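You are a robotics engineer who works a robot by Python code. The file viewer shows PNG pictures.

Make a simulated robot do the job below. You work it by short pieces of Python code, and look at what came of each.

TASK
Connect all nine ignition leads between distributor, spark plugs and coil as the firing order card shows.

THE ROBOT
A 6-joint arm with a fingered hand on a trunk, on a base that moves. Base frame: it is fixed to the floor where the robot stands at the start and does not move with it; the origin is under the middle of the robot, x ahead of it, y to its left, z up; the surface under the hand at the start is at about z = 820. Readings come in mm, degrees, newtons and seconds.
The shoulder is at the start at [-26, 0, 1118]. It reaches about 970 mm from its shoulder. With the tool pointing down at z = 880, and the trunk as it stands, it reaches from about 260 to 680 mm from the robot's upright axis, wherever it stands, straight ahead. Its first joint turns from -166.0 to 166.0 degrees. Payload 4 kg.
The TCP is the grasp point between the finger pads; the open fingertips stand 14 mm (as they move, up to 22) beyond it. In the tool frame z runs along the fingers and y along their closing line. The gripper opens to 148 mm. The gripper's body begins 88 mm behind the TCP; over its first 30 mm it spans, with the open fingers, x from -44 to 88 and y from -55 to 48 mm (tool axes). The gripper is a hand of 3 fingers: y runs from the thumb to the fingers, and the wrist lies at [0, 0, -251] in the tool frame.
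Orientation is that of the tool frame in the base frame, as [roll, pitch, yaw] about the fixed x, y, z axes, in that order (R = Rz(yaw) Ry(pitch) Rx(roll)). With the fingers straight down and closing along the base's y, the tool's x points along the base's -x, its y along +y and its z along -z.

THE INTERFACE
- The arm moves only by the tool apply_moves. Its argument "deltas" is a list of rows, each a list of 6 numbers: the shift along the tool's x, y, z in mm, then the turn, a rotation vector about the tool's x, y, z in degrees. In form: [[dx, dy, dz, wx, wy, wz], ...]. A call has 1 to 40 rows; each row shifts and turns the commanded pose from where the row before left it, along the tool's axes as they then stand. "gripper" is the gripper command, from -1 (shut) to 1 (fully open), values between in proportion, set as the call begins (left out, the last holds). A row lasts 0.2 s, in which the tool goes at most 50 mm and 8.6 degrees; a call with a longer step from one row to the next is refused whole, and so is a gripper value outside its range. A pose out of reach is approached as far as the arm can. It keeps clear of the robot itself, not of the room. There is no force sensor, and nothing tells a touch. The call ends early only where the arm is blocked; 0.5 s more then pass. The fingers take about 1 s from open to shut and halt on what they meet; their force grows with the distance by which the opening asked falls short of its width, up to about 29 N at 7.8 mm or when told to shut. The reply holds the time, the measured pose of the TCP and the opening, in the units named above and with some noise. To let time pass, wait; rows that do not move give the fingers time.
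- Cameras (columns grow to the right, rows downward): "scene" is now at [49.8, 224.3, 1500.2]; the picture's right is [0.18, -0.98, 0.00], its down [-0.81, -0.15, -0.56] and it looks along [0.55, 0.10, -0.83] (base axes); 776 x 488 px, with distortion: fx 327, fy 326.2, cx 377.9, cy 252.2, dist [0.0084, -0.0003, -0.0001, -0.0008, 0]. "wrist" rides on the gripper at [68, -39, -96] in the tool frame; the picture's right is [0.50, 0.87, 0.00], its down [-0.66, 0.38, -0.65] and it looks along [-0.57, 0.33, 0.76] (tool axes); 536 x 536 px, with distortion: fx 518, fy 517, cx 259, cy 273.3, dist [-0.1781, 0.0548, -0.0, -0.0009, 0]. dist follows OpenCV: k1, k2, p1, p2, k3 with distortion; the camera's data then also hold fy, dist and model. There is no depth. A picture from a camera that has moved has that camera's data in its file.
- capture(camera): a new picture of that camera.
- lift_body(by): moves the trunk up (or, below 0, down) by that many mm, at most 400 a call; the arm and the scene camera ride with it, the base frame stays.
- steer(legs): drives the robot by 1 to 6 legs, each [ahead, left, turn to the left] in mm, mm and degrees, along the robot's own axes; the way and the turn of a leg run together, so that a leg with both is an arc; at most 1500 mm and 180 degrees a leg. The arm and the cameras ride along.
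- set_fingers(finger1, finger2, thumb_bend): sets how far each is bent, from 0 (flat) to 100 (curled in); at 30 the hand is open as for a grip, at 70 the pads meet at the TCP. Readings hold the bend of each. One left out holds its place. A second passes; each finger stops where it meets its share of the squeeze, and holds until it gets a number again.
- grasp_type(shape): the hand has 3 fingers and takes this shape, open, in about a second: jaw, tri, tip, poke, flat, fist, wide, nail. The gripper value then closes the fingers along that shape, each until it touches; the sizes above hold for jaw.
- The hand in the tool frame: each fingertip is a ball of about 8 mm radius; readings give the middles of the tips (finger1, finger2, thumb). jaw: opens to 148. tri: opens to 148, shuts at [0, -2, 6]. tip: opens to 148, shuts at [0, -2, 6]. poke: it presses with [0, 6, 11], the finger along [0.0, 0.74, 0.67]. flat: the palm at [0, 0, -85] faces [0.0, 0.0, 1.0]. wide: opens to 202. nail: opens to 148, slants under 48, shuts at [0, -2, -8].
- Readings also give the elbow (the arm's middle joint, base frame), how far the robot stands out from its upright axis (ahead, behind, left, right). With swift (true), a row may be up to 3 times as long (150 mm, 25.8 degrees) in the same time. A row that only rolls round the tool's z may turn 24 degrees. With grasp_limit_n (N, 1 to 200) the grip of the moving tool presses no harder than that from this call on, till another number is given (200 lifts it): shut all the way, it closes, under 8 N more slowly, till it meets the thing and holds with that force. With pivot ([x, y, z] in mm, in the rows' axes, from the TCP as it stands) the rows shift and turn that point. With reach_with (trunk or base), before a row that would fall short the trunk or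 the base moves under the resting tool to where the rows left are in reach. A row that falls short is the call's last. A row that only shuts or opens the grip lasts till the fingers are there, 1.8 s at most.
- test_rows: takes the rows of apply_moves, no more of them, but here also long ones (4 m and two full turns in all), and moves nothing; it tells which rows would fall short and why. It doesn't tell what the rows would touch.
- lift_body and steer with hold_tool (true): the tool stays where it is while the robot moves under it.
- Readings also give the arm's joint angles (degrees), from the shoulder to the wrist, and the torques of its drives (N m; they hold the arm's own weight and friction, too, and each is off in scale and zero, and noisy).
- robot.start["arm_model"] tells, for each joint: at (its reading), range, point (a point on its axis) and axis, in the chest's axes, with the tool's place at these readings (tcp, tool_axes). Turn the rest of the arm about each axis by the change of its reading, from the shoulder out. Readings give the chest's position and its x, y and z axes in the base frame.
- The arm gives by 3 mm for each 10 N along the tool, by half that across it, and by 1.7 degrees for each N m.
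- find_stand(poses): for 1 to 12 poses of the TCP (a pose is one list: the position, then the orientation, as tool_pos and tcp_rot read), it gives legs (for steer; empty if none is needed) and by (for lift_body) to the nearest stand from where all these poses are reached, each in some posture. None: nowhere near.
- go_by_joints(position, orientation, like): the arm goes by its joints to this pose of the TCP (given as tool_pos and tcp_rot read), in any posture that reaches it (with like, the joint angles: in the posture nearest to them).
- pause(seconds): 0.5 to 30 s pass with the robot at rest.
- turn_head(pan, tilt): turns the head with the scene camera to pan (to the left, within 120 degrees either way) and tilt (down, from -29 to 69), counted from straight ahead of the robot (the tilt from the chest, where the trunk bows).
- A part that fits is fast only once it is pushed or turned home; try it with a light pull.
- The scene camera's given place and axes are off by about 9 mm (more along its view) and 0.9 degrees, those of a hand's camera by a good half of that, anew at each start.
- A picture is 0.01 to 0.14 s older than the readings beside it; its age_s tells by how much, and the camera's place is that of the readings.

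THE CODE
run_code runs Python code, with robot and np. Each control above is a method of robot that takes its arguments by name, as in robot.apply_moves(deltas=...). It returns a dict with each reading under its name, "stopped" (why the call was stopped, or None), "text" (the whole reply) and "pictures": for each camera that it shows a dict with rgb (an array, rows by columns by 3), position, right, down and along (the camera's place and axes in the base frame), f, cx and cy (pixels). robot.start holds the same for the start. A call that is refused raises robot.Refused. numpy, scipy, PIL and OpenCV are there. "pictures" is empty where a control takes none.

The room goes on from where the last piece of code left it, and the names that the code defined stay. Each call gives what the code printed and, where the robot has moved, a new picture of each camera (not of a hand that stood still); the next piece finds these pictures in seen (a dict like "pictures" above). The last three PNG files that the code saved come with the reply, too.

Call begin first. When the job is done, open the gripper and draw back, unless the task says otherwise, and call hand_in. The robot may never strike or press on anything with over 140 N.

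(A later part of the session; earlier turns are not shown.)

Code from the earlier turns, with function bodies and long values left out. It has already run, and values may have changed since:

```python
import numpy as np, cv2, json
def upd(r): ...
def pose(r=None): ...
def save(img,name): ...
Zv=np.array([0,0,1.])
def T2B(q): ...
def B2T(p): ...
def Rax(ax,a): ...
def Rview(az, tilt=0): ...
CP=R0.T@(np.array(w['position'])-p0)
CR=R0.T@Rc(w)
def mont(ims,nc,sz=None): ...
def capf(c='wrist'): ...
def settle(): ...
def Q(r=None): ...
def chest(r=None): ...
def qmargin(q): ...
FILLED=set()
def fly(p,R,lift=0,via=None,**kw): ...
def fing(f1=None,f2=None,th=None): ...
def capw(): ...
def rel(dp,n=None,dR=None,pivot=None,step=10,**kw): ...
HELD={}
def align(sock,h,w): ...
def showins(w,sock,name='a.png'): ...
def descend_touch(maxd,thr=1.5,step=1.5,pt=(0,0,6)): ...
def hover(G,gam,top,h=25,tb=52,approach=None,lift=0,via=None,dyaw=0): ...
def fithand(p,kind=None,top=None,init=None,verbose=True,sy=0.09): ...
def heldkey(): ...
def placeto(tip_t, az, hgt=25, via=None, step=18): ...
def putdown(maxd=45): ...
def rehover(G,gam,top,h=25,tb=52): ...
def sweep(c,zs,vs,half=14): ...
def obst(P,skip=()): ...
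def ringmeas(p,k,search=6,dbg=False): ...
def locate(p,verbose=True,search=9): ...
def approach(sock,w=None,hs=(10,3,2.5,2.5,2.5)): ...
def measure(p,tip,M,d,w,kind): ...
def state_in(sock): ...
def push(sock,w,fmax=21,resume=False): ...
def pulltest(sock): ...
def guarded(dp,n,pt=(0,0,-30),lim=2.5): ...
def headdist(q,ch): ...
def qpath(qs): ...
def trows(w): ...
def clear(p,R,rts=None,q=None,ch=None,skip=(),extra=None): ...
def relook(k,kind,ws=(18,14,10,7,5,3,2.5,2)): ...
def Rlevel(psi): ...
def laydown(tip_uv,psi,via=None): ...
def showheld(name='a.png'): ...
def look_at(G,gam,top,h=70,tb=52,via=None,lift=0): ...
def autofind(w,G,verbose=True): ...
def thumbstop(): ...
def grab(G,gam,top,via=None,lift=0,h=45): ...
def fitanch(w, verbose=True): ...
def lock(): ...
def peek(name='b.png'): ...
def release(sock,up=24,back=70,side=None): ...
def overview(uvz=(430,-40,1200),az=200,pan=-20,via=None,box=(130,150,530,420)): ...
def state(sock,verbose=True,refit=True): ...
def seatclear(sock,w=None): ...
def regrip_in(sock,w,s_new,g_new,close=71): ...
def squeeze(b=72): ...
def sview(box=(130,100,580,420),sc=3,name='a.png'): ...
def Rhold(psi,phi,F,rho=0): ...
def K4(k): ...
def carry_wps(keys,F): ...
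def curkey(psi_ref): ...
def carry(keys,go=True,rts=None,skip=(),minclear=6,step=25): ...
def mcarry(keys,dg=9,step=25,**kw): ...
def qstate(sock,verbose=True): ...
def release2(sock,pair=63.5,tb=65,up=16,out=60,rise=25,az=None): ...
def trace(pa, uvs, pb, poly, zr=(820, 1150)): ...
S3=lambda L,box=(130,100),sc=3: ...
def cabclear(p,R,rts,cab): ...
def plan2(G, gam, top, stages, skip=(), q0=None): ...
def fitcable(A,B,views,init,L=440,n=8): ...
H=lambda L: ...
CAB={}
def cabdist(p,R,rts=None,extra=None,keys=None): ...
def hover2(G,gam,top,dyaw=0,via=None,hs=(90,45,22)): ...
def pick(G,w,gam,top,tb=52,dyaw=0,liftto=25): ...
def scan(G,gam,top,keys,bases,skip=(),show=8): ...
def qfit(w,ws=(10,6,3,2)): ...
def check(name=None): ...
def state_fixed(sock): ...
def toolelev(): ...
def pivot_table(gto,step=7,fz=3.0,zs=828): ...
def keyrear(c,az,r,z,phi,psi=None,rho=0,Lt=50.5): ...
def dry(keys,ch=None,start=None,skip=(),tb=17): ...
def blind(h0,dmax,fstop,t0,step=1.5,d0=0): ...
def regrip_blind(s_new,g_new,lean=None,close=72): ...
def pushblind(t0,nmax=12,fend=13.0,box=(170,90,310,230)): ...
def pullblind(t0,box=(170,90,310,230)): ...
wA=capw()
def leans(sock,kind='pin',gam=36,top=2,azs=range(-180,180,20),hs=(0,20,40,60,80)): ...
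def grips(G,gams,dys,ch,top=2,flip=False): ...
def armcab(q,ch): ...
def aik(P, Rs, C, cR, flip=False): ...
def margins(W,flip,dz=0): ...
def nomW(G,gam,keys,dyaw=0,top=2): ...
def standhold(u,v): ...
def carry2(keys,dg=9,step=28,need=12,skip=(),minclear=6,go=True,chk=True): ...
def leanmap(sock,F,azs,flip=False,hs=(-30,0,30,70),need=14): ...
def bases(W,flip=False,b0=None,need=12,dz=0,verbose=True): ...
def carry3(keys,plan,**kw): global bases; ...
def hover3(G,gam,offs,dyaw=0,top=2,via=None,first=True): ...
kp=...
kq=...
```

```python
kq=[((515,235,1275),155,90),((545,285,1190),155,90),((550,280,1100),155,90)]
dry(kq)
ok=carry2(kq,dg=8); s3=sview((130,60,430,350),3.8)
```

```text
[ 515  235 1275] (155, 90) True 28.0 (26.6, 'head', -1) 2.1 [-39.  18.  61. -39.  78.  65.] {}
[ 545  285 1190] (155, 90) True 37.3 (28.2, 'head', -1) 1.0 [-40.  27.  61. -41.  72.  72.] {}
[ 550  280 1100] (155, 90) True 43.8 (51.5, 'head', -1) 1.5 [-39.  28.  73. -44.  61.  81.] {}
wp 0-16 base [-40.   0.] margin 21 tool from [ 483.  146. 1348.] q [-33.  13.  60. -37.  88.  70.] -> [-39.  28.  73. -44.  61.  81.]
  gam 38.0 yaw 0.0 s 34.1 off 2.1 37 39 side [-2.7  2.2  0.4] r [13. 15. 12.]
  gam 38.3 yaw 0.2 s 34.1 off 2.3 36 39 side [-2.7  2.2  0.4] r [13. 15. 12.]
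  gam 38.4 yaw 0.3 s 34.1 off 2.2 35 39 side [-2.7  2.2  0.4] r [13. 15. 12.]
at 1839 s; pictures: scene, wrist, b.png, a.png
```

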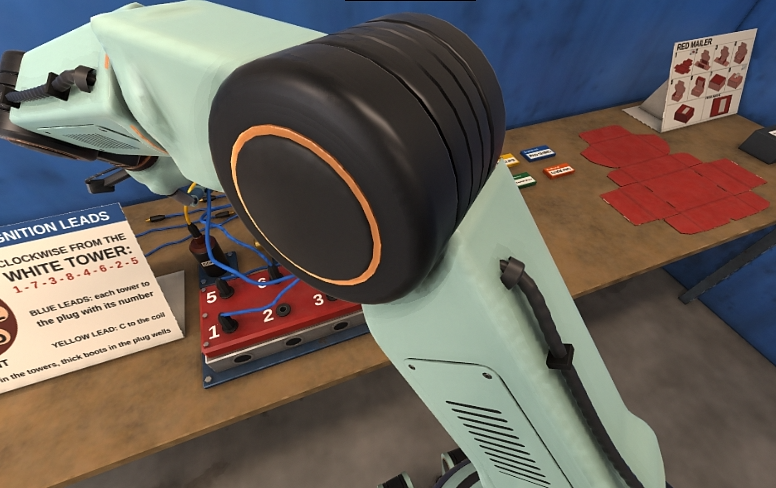

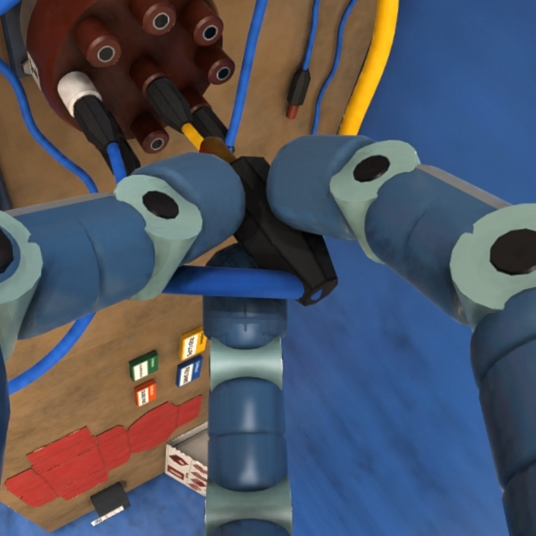

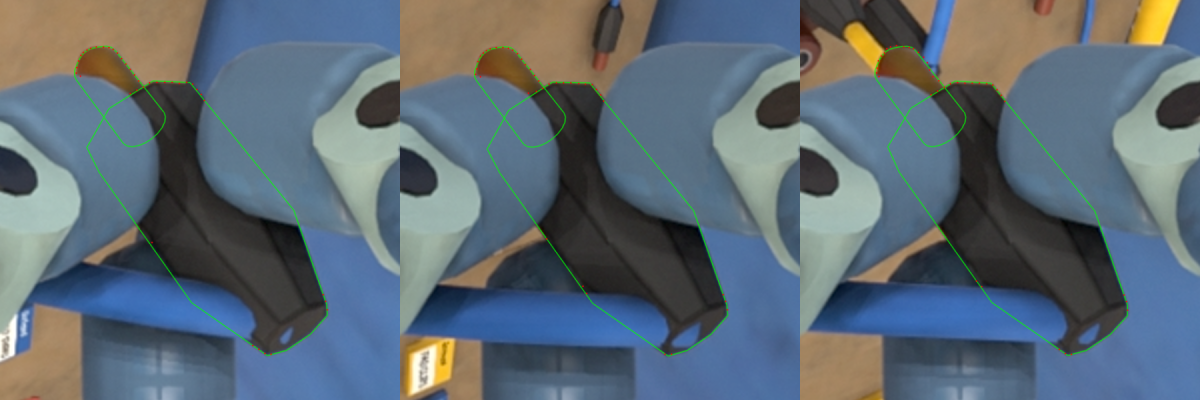

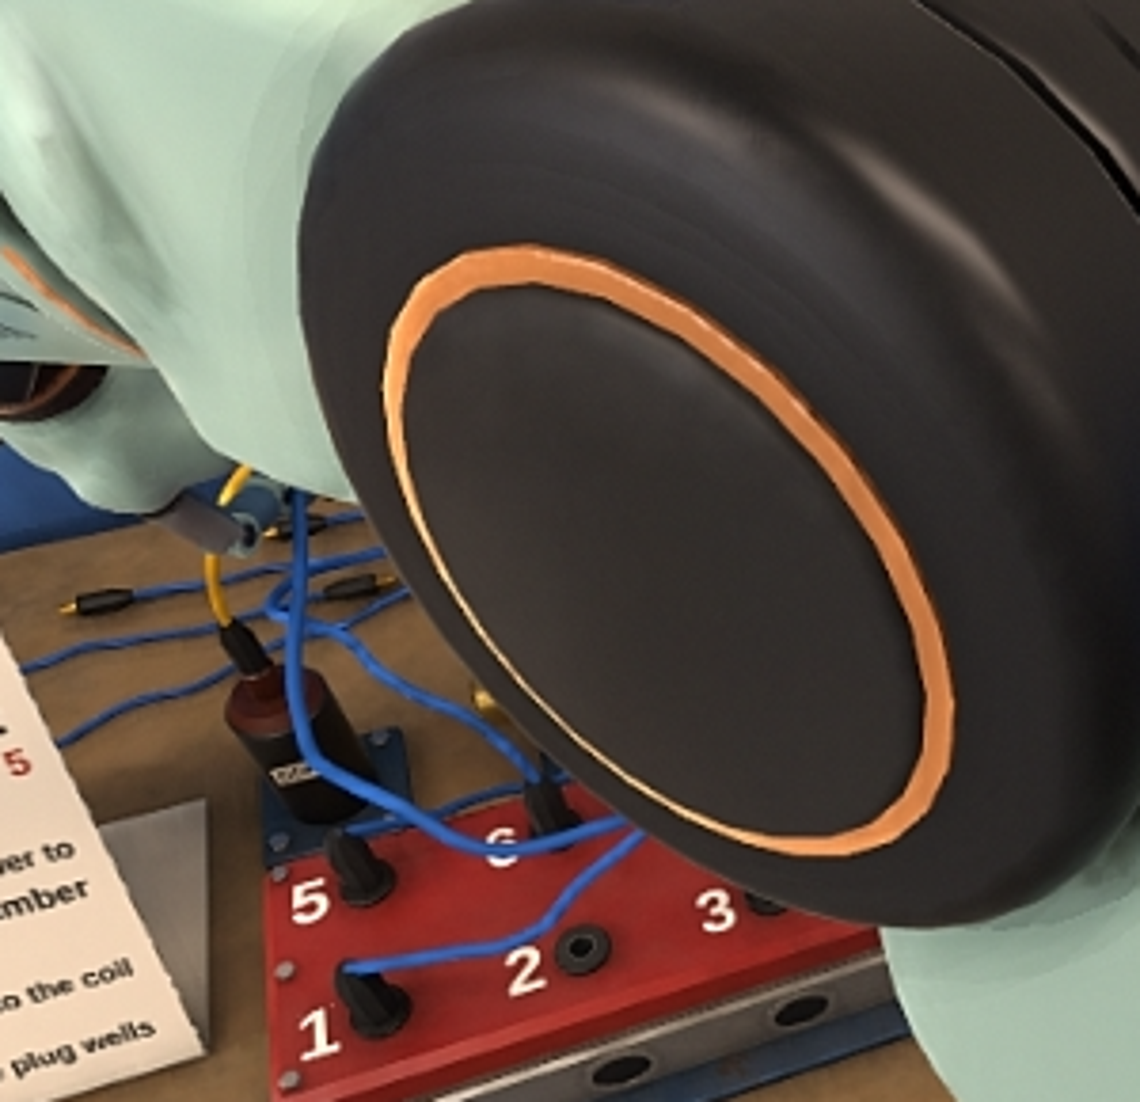

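```python
kq=[((560,245,1015),155,90),((600,226,985),153,90)]
ok=carry2(kq,dg=8); w=qstate('t3'); save(showins(w,'t3',None),'a.png'); s3=capf('scene')
```

```text
wp 0-9 base [-40.   0.] margin 42 tool from [ 540.  287. 1136.] q [-39.  28.  73. -45.  61.  82.] -> [-31.  36.  78. -51.  48.  89.]
  gam 38.6 yaw 0.6 s 34.0 off 2.0 24 32 side [-2.7  2.2  0.4] r [13. 15. 12.]
  gam 39.1 yaw 0.8 s 34.2 off 2.4 33 37 side [-2.7  2.2  0.4] r [13. 15. 12.]
g 39.0 yaw 0.7 s 34.2 off 2.4 34 38 e [-8.11  0.13 30.92] tilt [-0.18  0.67] rings 4 cpu 3.5 0.1
at 1847 s; pictures: scene, wrist, b.png, a.png
```

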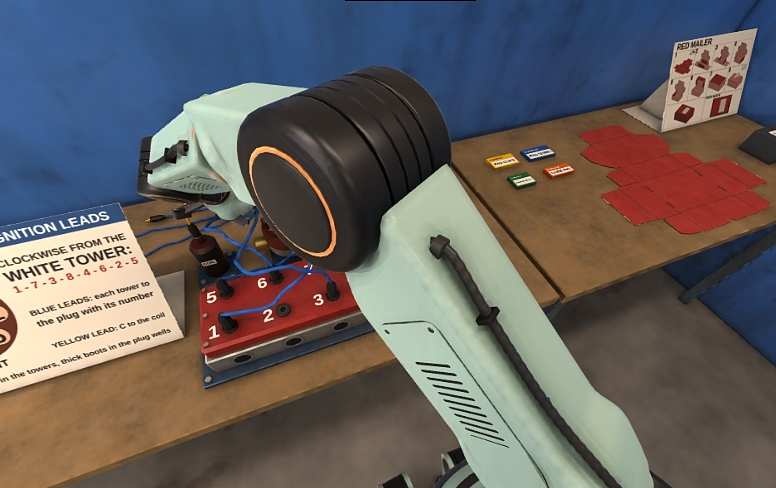

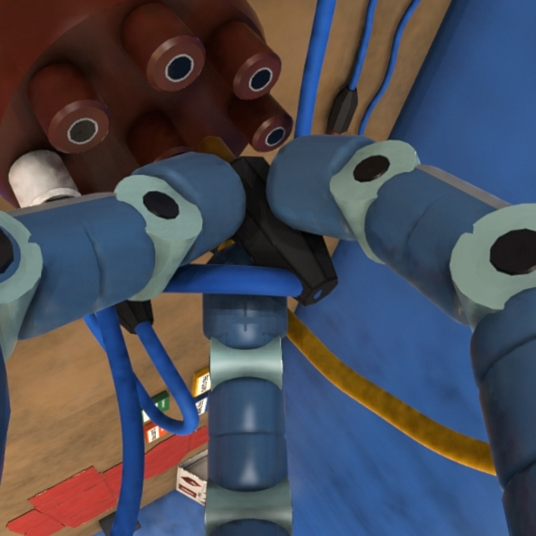

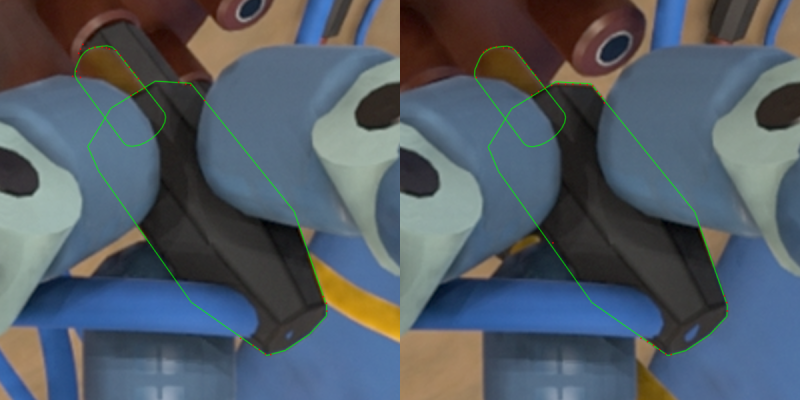

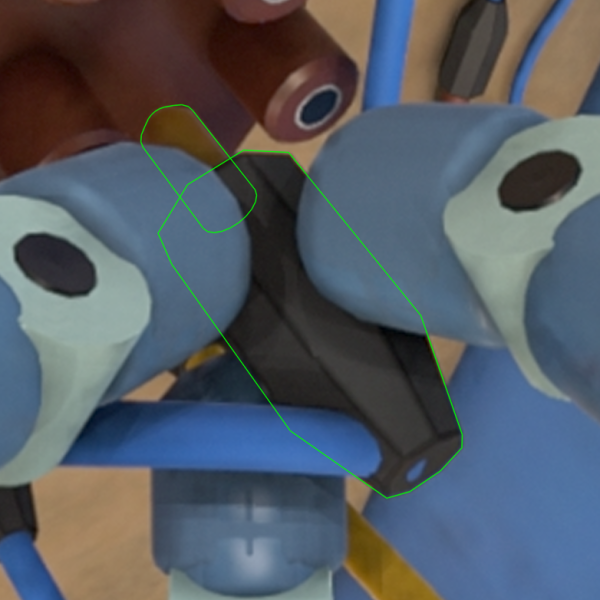

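```python
def seat(sock,w,hs=(12,3,2.5,2.5),go=True):
    for h in hs:
        assert HELD['F']['inl']>0.7*HELD['F']['n'] and HELD['F']['n']>=28 and w['nr']>0
        if h<3 and np.linalg.norm(w['e'][:2])<0.7 and np.linalg.norm(w['aw'][:2])<0.03: break
        if h<3: w['e']=w['e']*[0.8,0.8,1]
        align(sock,h,w); w=qstate(sock)
    save(showins(w,sock,None),'a.png')
    if go and np.linalg.norm(w['e'][:2])<1.1: w=push(sock,w)
    return w
w=seat('t3',w)
```

```text
g 38.6 yaw 0.3 s 34.1 off 2.3 37 39 e [-0.45 -0.66 11.86] tilt [-0.07 -0.4 ] rings 4 cpu 1.2 0.1
g 39.0 yaw 0.8 s 33.8 off 2.1 33 38 e [-0.78 -0.    2.68] tilt [-0.3   0.19] rings 2 cpu 1.1 0.1
g 39.0 yaw 0.7 s 33.8 off 2.0 34 39 e [ 0.8  -1.05  1.87] tilt [-0.22  0.02] rings 2 cpu 1.0 0.1
g 38.9 yaw 0.5 s 33.9 off 2.0 34 39 e [-0.33  1.15  2.65] tilt [-0.36 -0.1 ] rings 1 cpu 1.1 0.1
at 1854 s; pictures: scene, wrist, a.png
```

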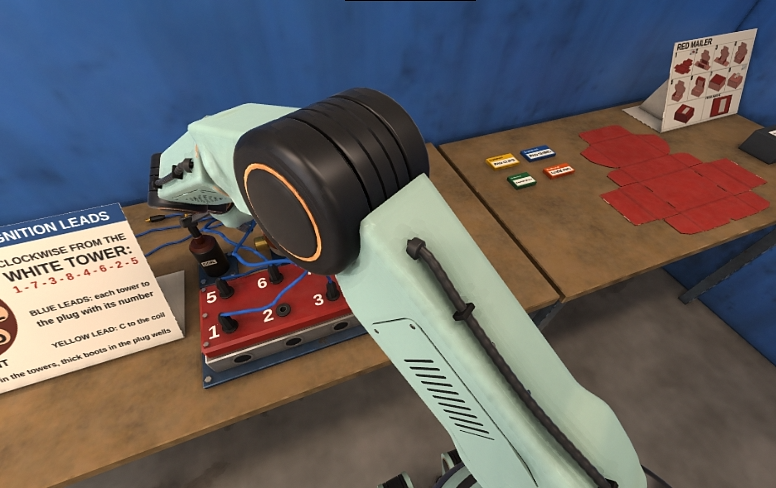

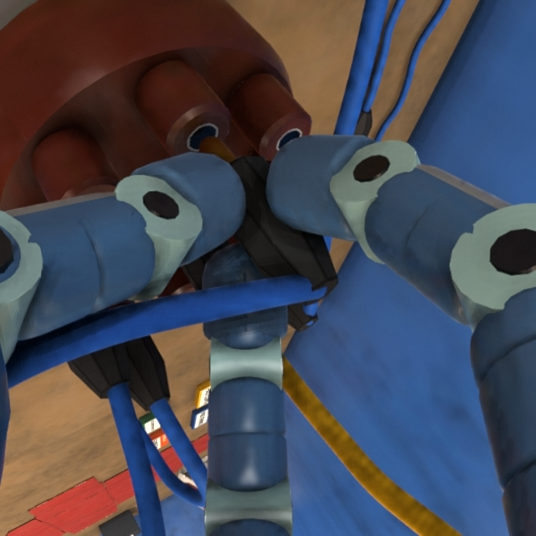

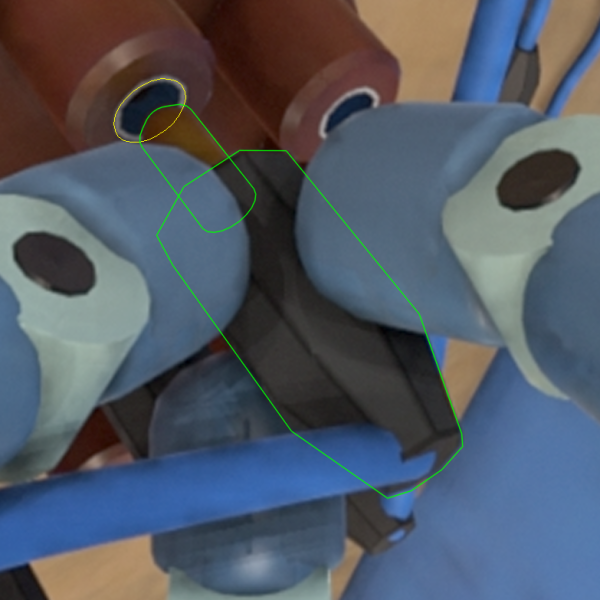

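```python
def avgstate(sock,n=3):
    ws=[qstate(sock) for i in range(n)]; w=ws[-1]; w['e']=np.mean([x['e'] for x in ws],0); return w
w=avgstate('t3',2); rel(-w['e']*[0.6,0.6,0]); settle(); w=avgstate('t3',2)
if np.linalg.norm(w['e'][:2])<1.2: w=push('t3',w)
```

```text
g 38.9 yaw 0.5 s 33.8 off 1.9 34 39 e [-0.36  1.26  2.72] tilt [-0.31 -0.06] rings 1 cpu 1.0 0.2
g 38.9 yaw 0.5 s 33.9 off 2.0 32 37 e [-0.31  1.2   2.64] tilt [-0.36 -0.05] rings 1 cpu 0.9 0.1
g 39.1 yaw 0.7 s 33.9 off 2.1 33 37 e [-0.52 -0.26  3.28] tilt [-0.31  0.17] rings 2 cpu 1.0 0.1
g 39.3 yaw 0.9 s 33.8 off 2.2 34 37 e [-0.55 -0.17  3.33] tilt [-0.41  0.45] rings 2 cpu 1.0 0.1
HOME
-1.5:-0.3N(0.2) 0.8:-0.3N(0.2) 3.0:-0.1N(0.2) 4.0:2.2N(0.2) 5.3:3.9N(0.1) 7.3:3.4N(0.5) 8.8:6.3N(0.4) 9.4:8.8N(0.6) 10.3:10.5N(1.1) 11.0:11.7N(1.2) 13.2:9.3N(1.0) 14.8:10.5N(2.0) 14.9:12.0N(1.3) 13.6:13.8N(1.7) 14.8:16.8N(1.8)
F [-1.7   0.63 16.81] e [  0.92   0.29 -14.77] g 39.6 s 30.8 26 29 rings 0
bend [66.0, 64.0, 68.0] r [14.16 16.06 12.  ] z [7.2 8.3 5.5] side [ 0.72 -0.42  0.4 ] gap 8.3
at 1870 s; pictures: scene, wrist, b.png
```

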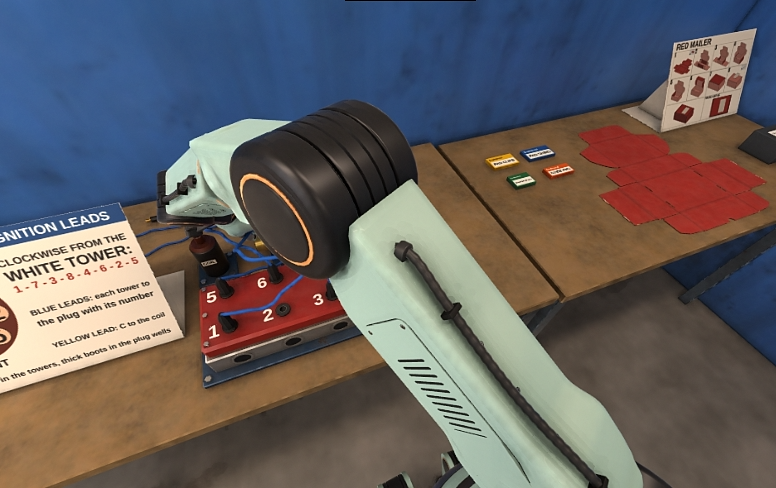

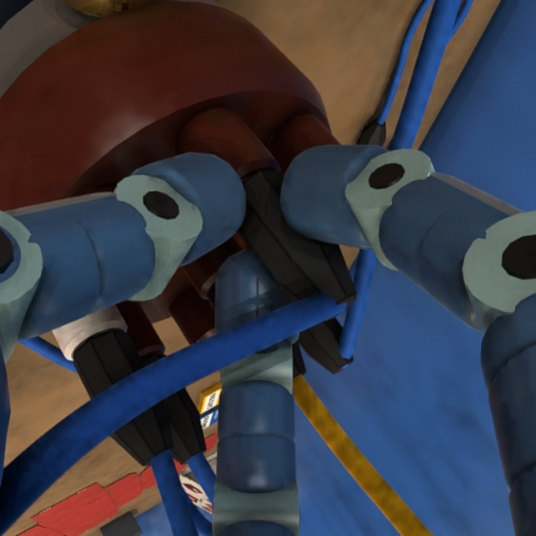

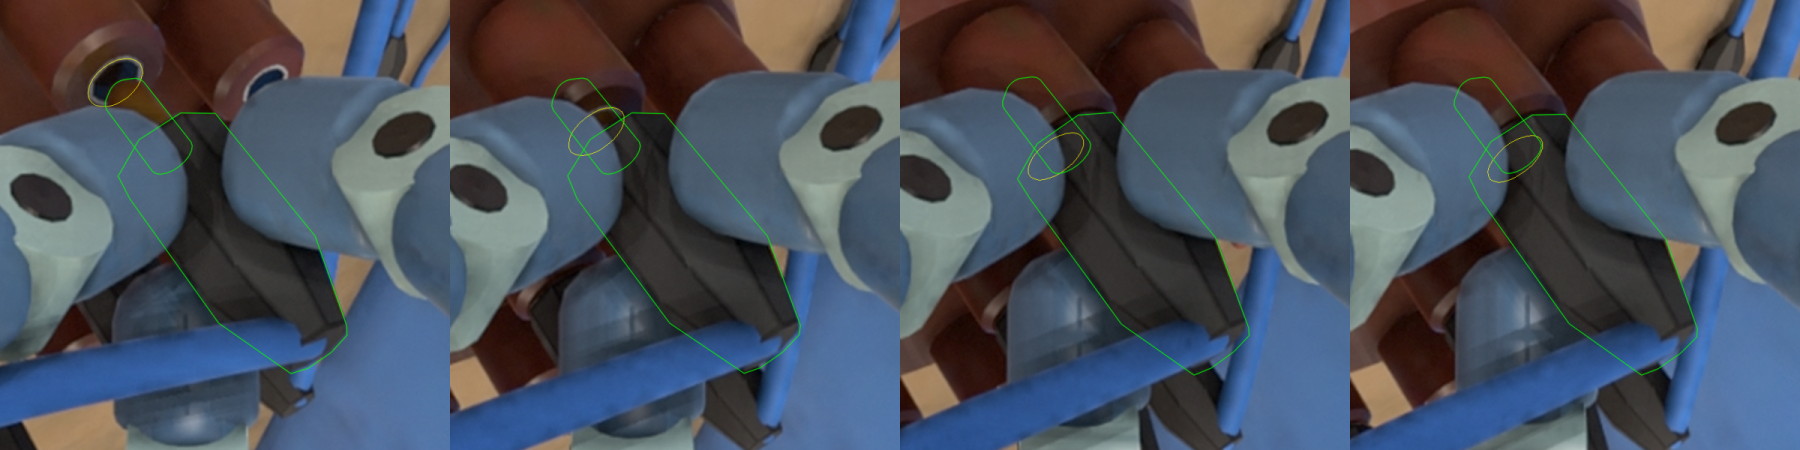

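```python
ok=pulltest('t3')
if ok:
    rel([0,0,1.2]); fing(63,63,65); settle(); FILLED.add('t3'); HELD.pop('F',None); p,R=pose()
    a=guarded(Zv*24,3,lim=3.2); w=capw(); save(w['rgb'],'a.png')
    if a: a=guarded(-R[:,2]*60,5,lim=3.2)
    print(a,B2T(pose()[0]))
```

```text
pull 14.8:11.1N 14.6:6.2N 14.7:1.4N 15.7:-3.1N 14.3:-5.4N holds | now 13.6:3.7N
True [ 565.46  246.43 1046.1 ]
at 1889 s; pictures: scene, wrist, a.png
```

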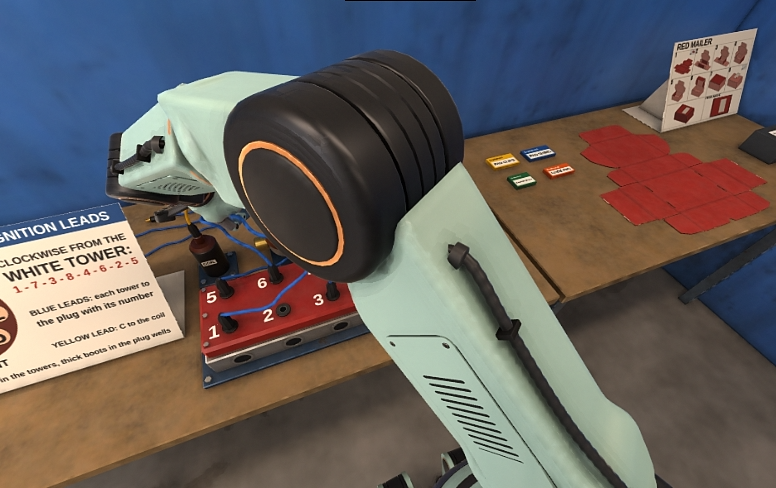

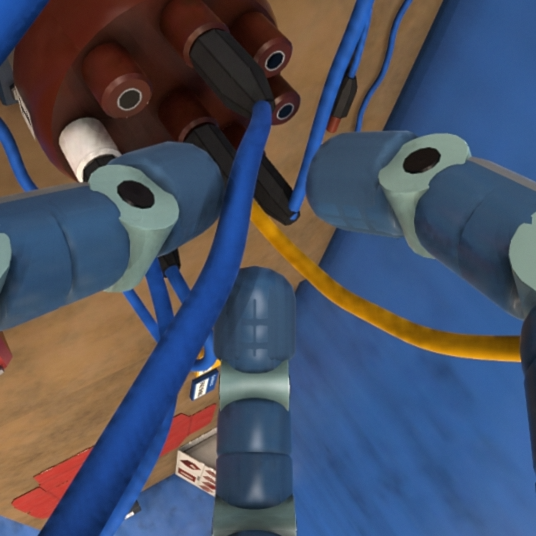

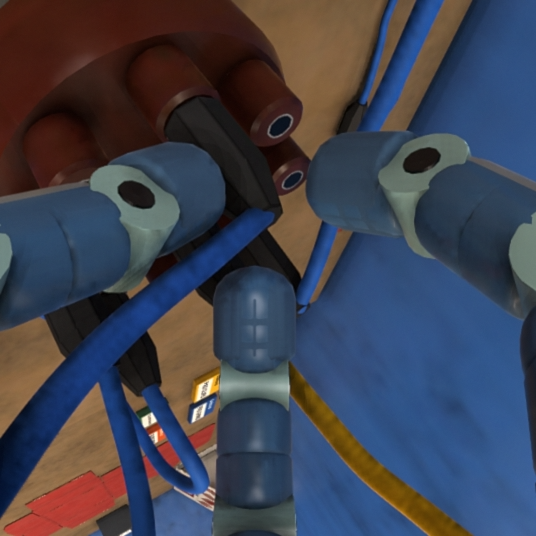

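```python
fing(57,57,57); settle(); p,R=pose(); ims=[]
for k in range(3):
    rel(-R[:,2]*30+Zv*8,step=12); settle(); ims.append(capw()['rgb'])
save(mont(ims,3,(500,500)),'a.png'); print(B2T(pose()[0]))
```

```text
[ 515.72  274.21 1140.9 ]
at 1895 s; pictures: scene, wrist, a.png
```

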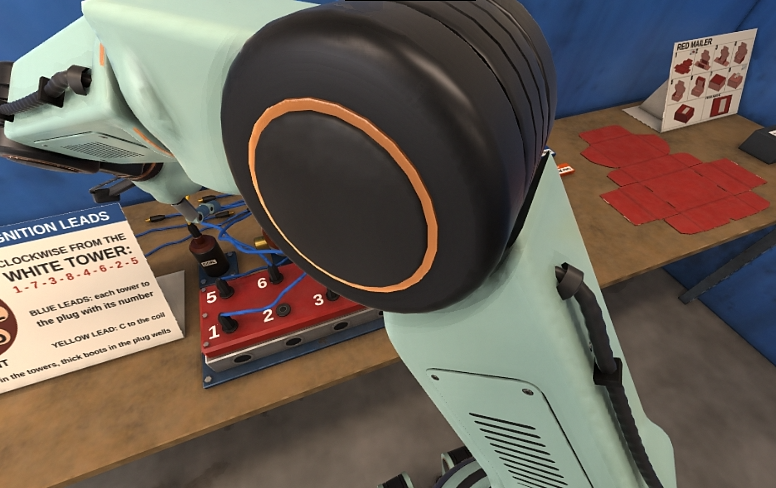

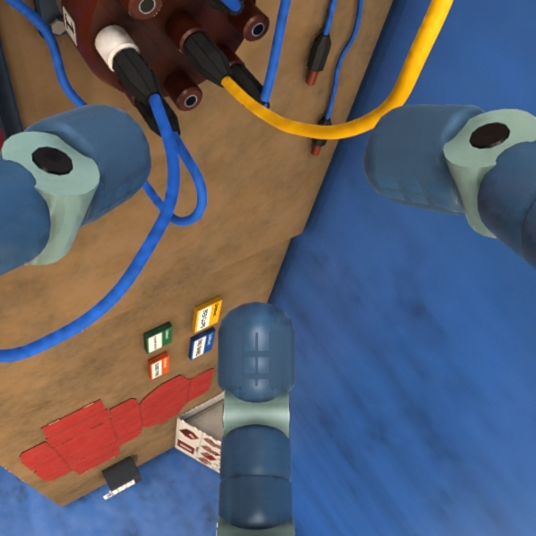

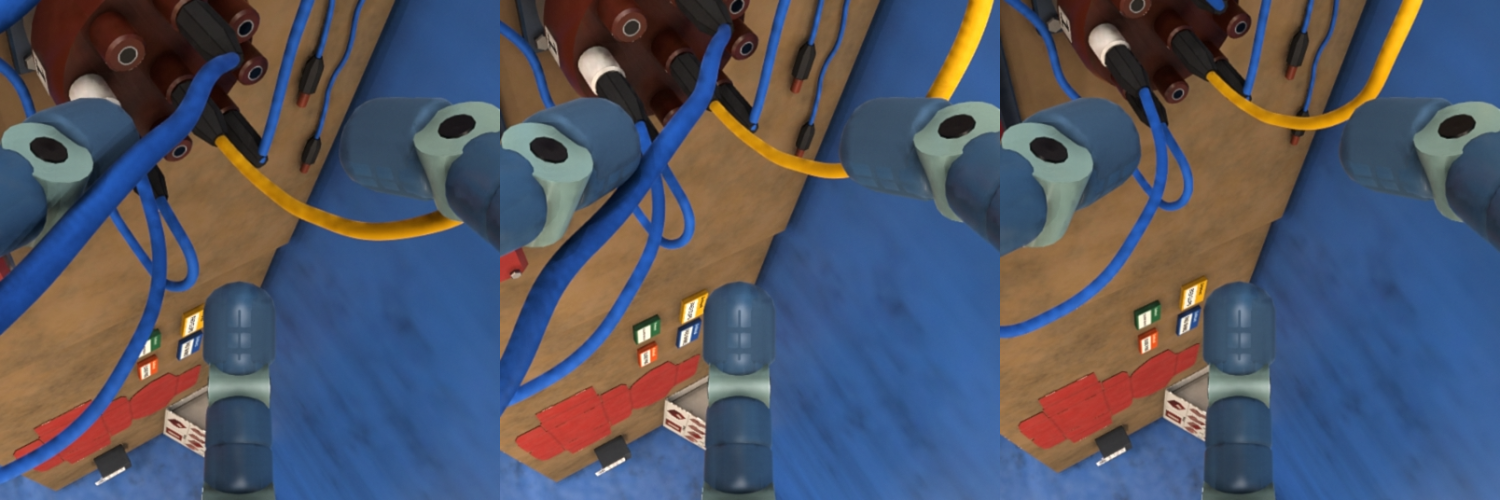

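```python
rel(Zv*70); fly(T2B([520,130,1230]),Rview(200,10),step=30); fing(35,35,35); settle(); wA=capw(); save(wA['rgb'],'b.png')
fly(T2B([560,-150,1220]),Rview(235,0),step=30); upd(robot.turn_head(pan=-20,tilt=52)); settle(); wB=capw(); sA=sview((130,130,430,380),4)
```

```text
Traceback (most recent call last):
  File "code227", line 1, in <module>
    rel(Zv*70); fly(T2B([520,130,1230]),Rview(200,10),step=30); fing(35,35,35); settle(); wA=capw(); save(wA['rgb'],'b.png')
                ~~~^^^^^^^^^^^^^^^^^^^^^^^^^^^^^^^^^^^^^^^^^^^
  File "code21", line 29, in fly
    def fly(p,R,lift=0,via=None,**kw): return move(jpath(p,R,lift,via=via),**kw)
                                                   ~~~~~^^^^^^^^^^^^^^^^^^
  File "code21", line 19, in jpath
    if not so: raise Unsafe('no ik')
               ^^^^^^^^^^^^^^^^^^^^^
Unsafe: no ik
at 1897 s; pictures: scene, wrist
```

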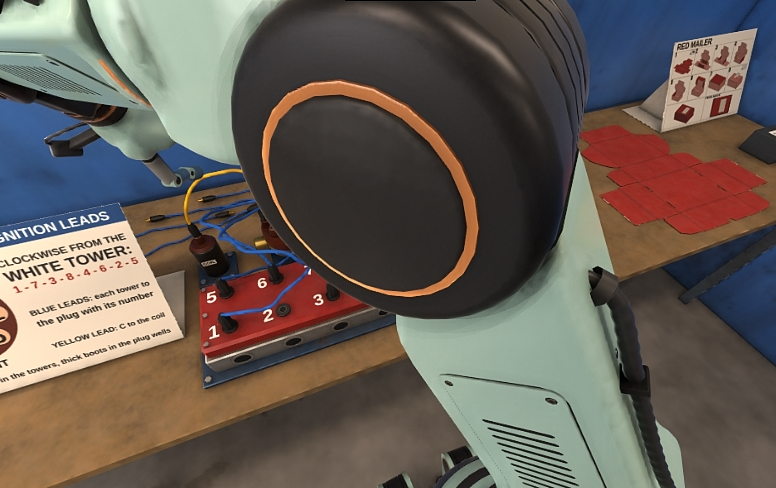

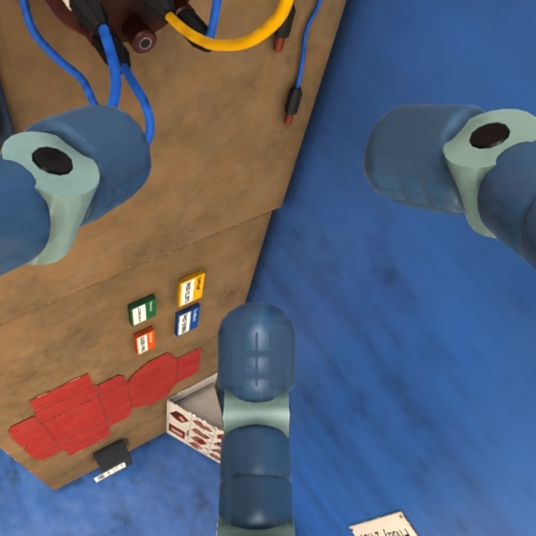

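```python
def viewpose(X,C,ch=None,minm=10):
    X=T2B(X);C=T2B(C); d=(X-C)/np.linalg.norm(X-C); ax=np.cross(CR[:,2],d); R0=Rax(ax,np.degrees(np.arctan2(np.linalg.norm(ax),CR[:,2]@d))); out=[]; ch=ch or chest()
    for r in range(0,360,15):
        R=Rax(d,r)@R0; p=C-R@CP; q,rm,hd=aik(p[None],R[None],ch[0][None],ch[1]); q=q[0,0]
        if rm[0,0]>10 and hd[0,0]>20 and qmargin(q)>minm and q[4]>15 and (p[2]>1140): out.append((np.abs(q-Q()).max(),p,R,q))
    return sorted(out,key=lambda x:x[0])
o=viewpose((520,220,980),(420,150,1320)); print([(round(x[0]),B2T(x[1]).round(0)) for x in o[:4]])
fly(o[0][1],o[0][2],step=30); fing(30,30,30); settle(); wA=capw(); save(wA['rgb'],'b.png')
o=viewpose((540,170,980),(520,-130,1270)); print([(round(x[0]),B2T(x[1]).round(0)) for x in o[:4]])
fly(o[0][1],o[0][2],step=30,lift=30); settle(); wB=capw(); sA=sview((130,130,430,380),4)
```

```text
[(93, array([ 453.,  178., 1205.])), (97, array([ 452.,  177., 1204.])), (100, array([ 454.,  178., 1205.])), (103, array([ 452.,  177., 1204.]))]
[(34, array([ 528.,  -39., 1187.])), (36, array([ 529.,  -40., 1187.])), (40, array([ 530.,  -41., 1186.])), (52, array([ 530.,  -41., 1185.]))]
at 1905 s; pictures: scene, wrist, b.png, a.png
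```

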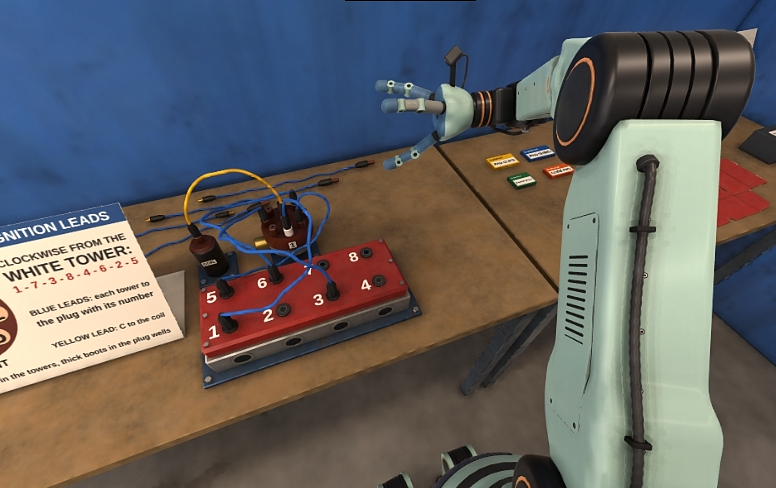

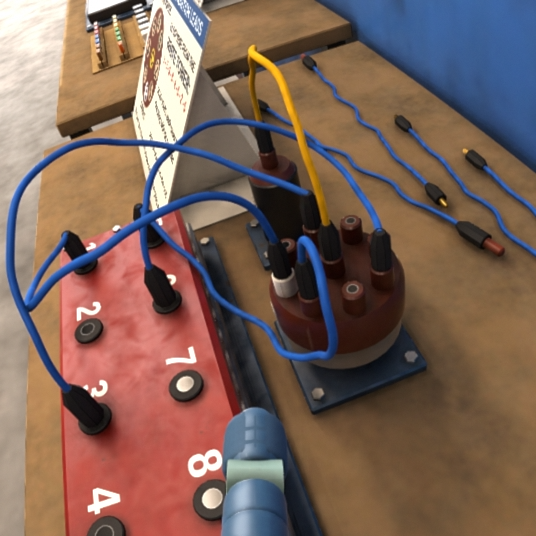

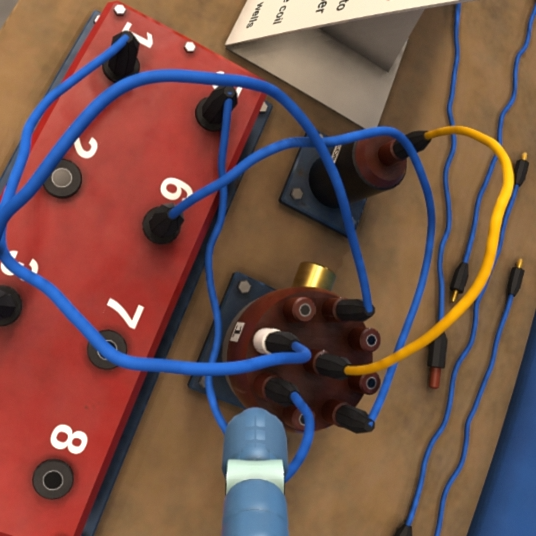

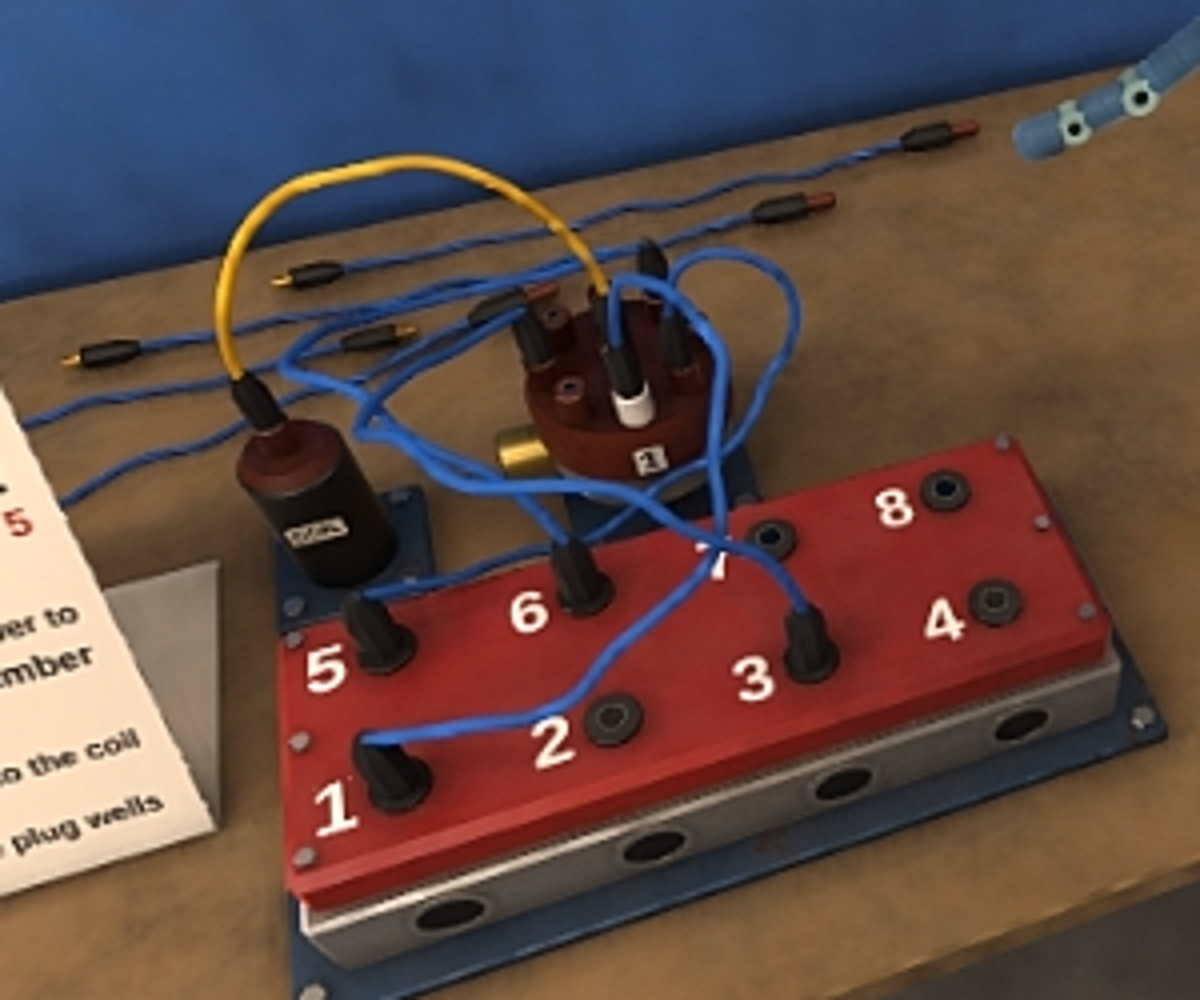

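```python
S4=lambda pts:[(130+x/4,130+y/4) for x,y in pts]
CAB[3]=fitcable((607,224,988),(376,131,968),[(wA,[(362,270),(352,230),(337,185),(318,140),(298,112),(270,88),(230,79),(170,76),(125,84),(90,115),(50,165)]),(wB,[(275,183),(235,168),(195,153),(150,144),(90,141),(50,157),(22,190),(10,240),(13,285),(28,322),(48,365)]),(sA,S4([(480,328),(430,357),(385,385),(362,420),(375,433),(410,450),(450,480),(520,487),(600,487),(650,505),(700,535),(750,550),(785,578)]))],[(560,270,1015),(490,290,1035),(420,250,1050),(380,180,1040)])
CAB[1]=fitcable((562.6,180,988),(377,331,968),[(wB,[(262,212),(235,198),(200,198),(160,212),(120,232),(80,262),(45,288),(29,300),(40,275)]),(sA,S4([(615,290),(640,282),(690,305),(718,360),(715,450),(720,540),(680,590),(620,645),(570,703),(500,725)])),(wA,[(290,360),(250,367),(180,367),(125,360),(95,340),(55,290),(35,115),(80,75)])],[(540,165,1050),(453,138,1062),(380,170,1020),(352,252,982)])
CAB[6]=fitcable((637.6,148.5,988),(457,231,968),[(wA,[(385,385),(405,335),(425,270),(431,210),(420,165),(395,135),(350,138),(290,143),(240,168),(195,195)]),(wB,[(372,210),(350,175),(320,147),(280,128),(240,122),(200,128),(165,155),(148,195),(145,240)]),(sA,S4([(590,262),(500,280),(400,305),(330,330),(288,362),(340,390),(450,457),(520,495)]))],[(645,220,985),(611,326,1006),(515,295,1036)])
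for s,k,az in (('t7','pin',range(100,180,10)),('w7','boot',range(160,340,20)),('w2','boot',range(80,280,20))):
    print(s); leans(s,k,38,azs=az)
```

```text
px rms 1.3 len 446
[(607, 224, 988), (577, 248, 1004), (547, 270, 1021), (513, 289, 1038), (479, 294, 1057), (446, 280, 1076), (411, 259, 1081), (393, 226, 1080), (384, 191, 1068), (377, 163, 1043), (375, 142, 1010), (375, 131, 972)]
px rms 2.4 len 450
[(562, 180, 988), (557, 176, 1027), (533, 166, 1056), (498, 150, 1073), (460, 139, 1074), (427, 142, 1058), (403, 159, 1027), (377, 184, 1011), (357, 215, 994), (351, 250, 975), (360, 288, 969), (375, 326, 968)]
px rms 1.4 len 438
[(637, 148, 988), (649, 184, 974), (656, 222, 969), (653, 261, 974), (640, 296, 986), (616, 324, 999), (582, 338, 1014), (550, 324, 1029), (519, 302, 1034), (489, 279, 1025), (469, 253, 1003), (457, 232, 972)]
t7
100 (-5.9, 'in_t3', 2) seat {6: (-9, 32), 'y': (-13, 42), 3: (-6, 2)} way {6: (-9, 32), 'y': (-13, 24), 3: (-10, 18)}
110 (-5.6, 'in_t3', 2) seat {6: (-12, 33), 'y': (-18, 41), 3: (-8, 2)} way {6: (-12, 33), 'y': (-21, 41), 3: (-8, 2)}
120 (-2.9, 'in_t3', 2) seat {6: (-15, 33), 'y': (0, 41), 3: (-16, 32)} way {6: (-15, 33), 'y': (-10, 4), 3: (-16, 32)}
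130 (1.1, 'in_t3', 2) seat {6: (-13, 33), 3: (-15, 33)} way {6: (-13, 33), 'y': (-7, 4), 3: (-15, 33)}
140 (0.7, 'in_t1', 10) seat {6: (-9, 34), 3: (-16, 34)} way {6: (-9, 34), 3: (-16, 34)}
150 (-3.2, 'in_t1', 10) seat {6: (-4, 34), 1: (1, 10), 3: (-7, 35)} way {6: (-4, 34), 1: (-1, 12), 3: (-7, 35)}
160 (-5.7, 'in_t1', 10) seat {6: (3, 34), 1: (-3, 10), 3: (-8, 3)} way {1: (-8, 12), 3: (-8, 3)}
170 (-5.9, 'in_t1', 10) seat {1: (-8, 11), 3: (-12, 42)} way {1: (-11, 12), 3: (-12, 41)}
w7
160 (6.0, 'in_w3', 20) seat {1: (-7, 43), 3: (-35, 36)} way {1: (-7, 43), 3: (-35, 36)}
180 (-18.6, 'in_w3', 20) seat {1: (-6, 7), 3: (-12, 36)} way {1: (-6, 7), 3: (-13, 24)}
200 (6.1, 'engine', 16) seat {1: (-3, 6), 3: (-2, 24)} way {1: (-7, 5), 3: (-2, 24)}
220 (6.1, 'engine', 16) seat {} way {1: (-12, 4)}
240 (6.1, 'engine', 16) seat {} way {1: (-3, 2)}
260 (6.1, 'engine', 16) seat {} way {}
280 (6.1, 'engine', 16) seat {} way {}
300 (6.1, 'engine', 16) seat {} way {}
320 (6.1, 'engine', 16) seat {} way {1: (-8, 12)}
w2
80 (2.4, 'in_w1', 21) seat {1: (-5, 10)} way {1: (-7, 9), 3: (-11, 6)}
100 (3.2, 'in_w1', 21) seat {1: (-6, 21)} way {1: (-9, 9), 3: (-10, 4)}
120 (5.8, 'engine', 16) seat {1: (0, 11)} way {1: (-8, 10), 3: (-3, 4)}
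140 (5.8, 'engine', 16) seat {1: (1, 11)} way {1: (-9, 10)}
160 (5.8, 'engine', 16) seat {1: (3, 11)} way {1: (-6, 16)}
180 (5.8, 'engine', 16) seat {1: (-1, 12)} way {1: (-10, 11)}
200 (5.8, 'engine', 16) seat {1: (-4, 12)} way {1: (-7, 16), 3: (-5, 12)}
220 (5.8, 'engine', 16) seat {1: (-11, 13)} way {1: (-11, 13), 3: (-6, 11)}
240 (5.8, 'engine', 16) seat {1: (-5, 14), 3: (-13, 29)} way {1: (-8, 1), 3: (-13, 29)}
260 (2.4, 'in_w3', 21) seat {1: (-7, 30), 3: (-18, 36)} way {1: (-8, 1), 3: (-18, 36)}
at 1905 s; pictures: none, as the robot has not moved
```

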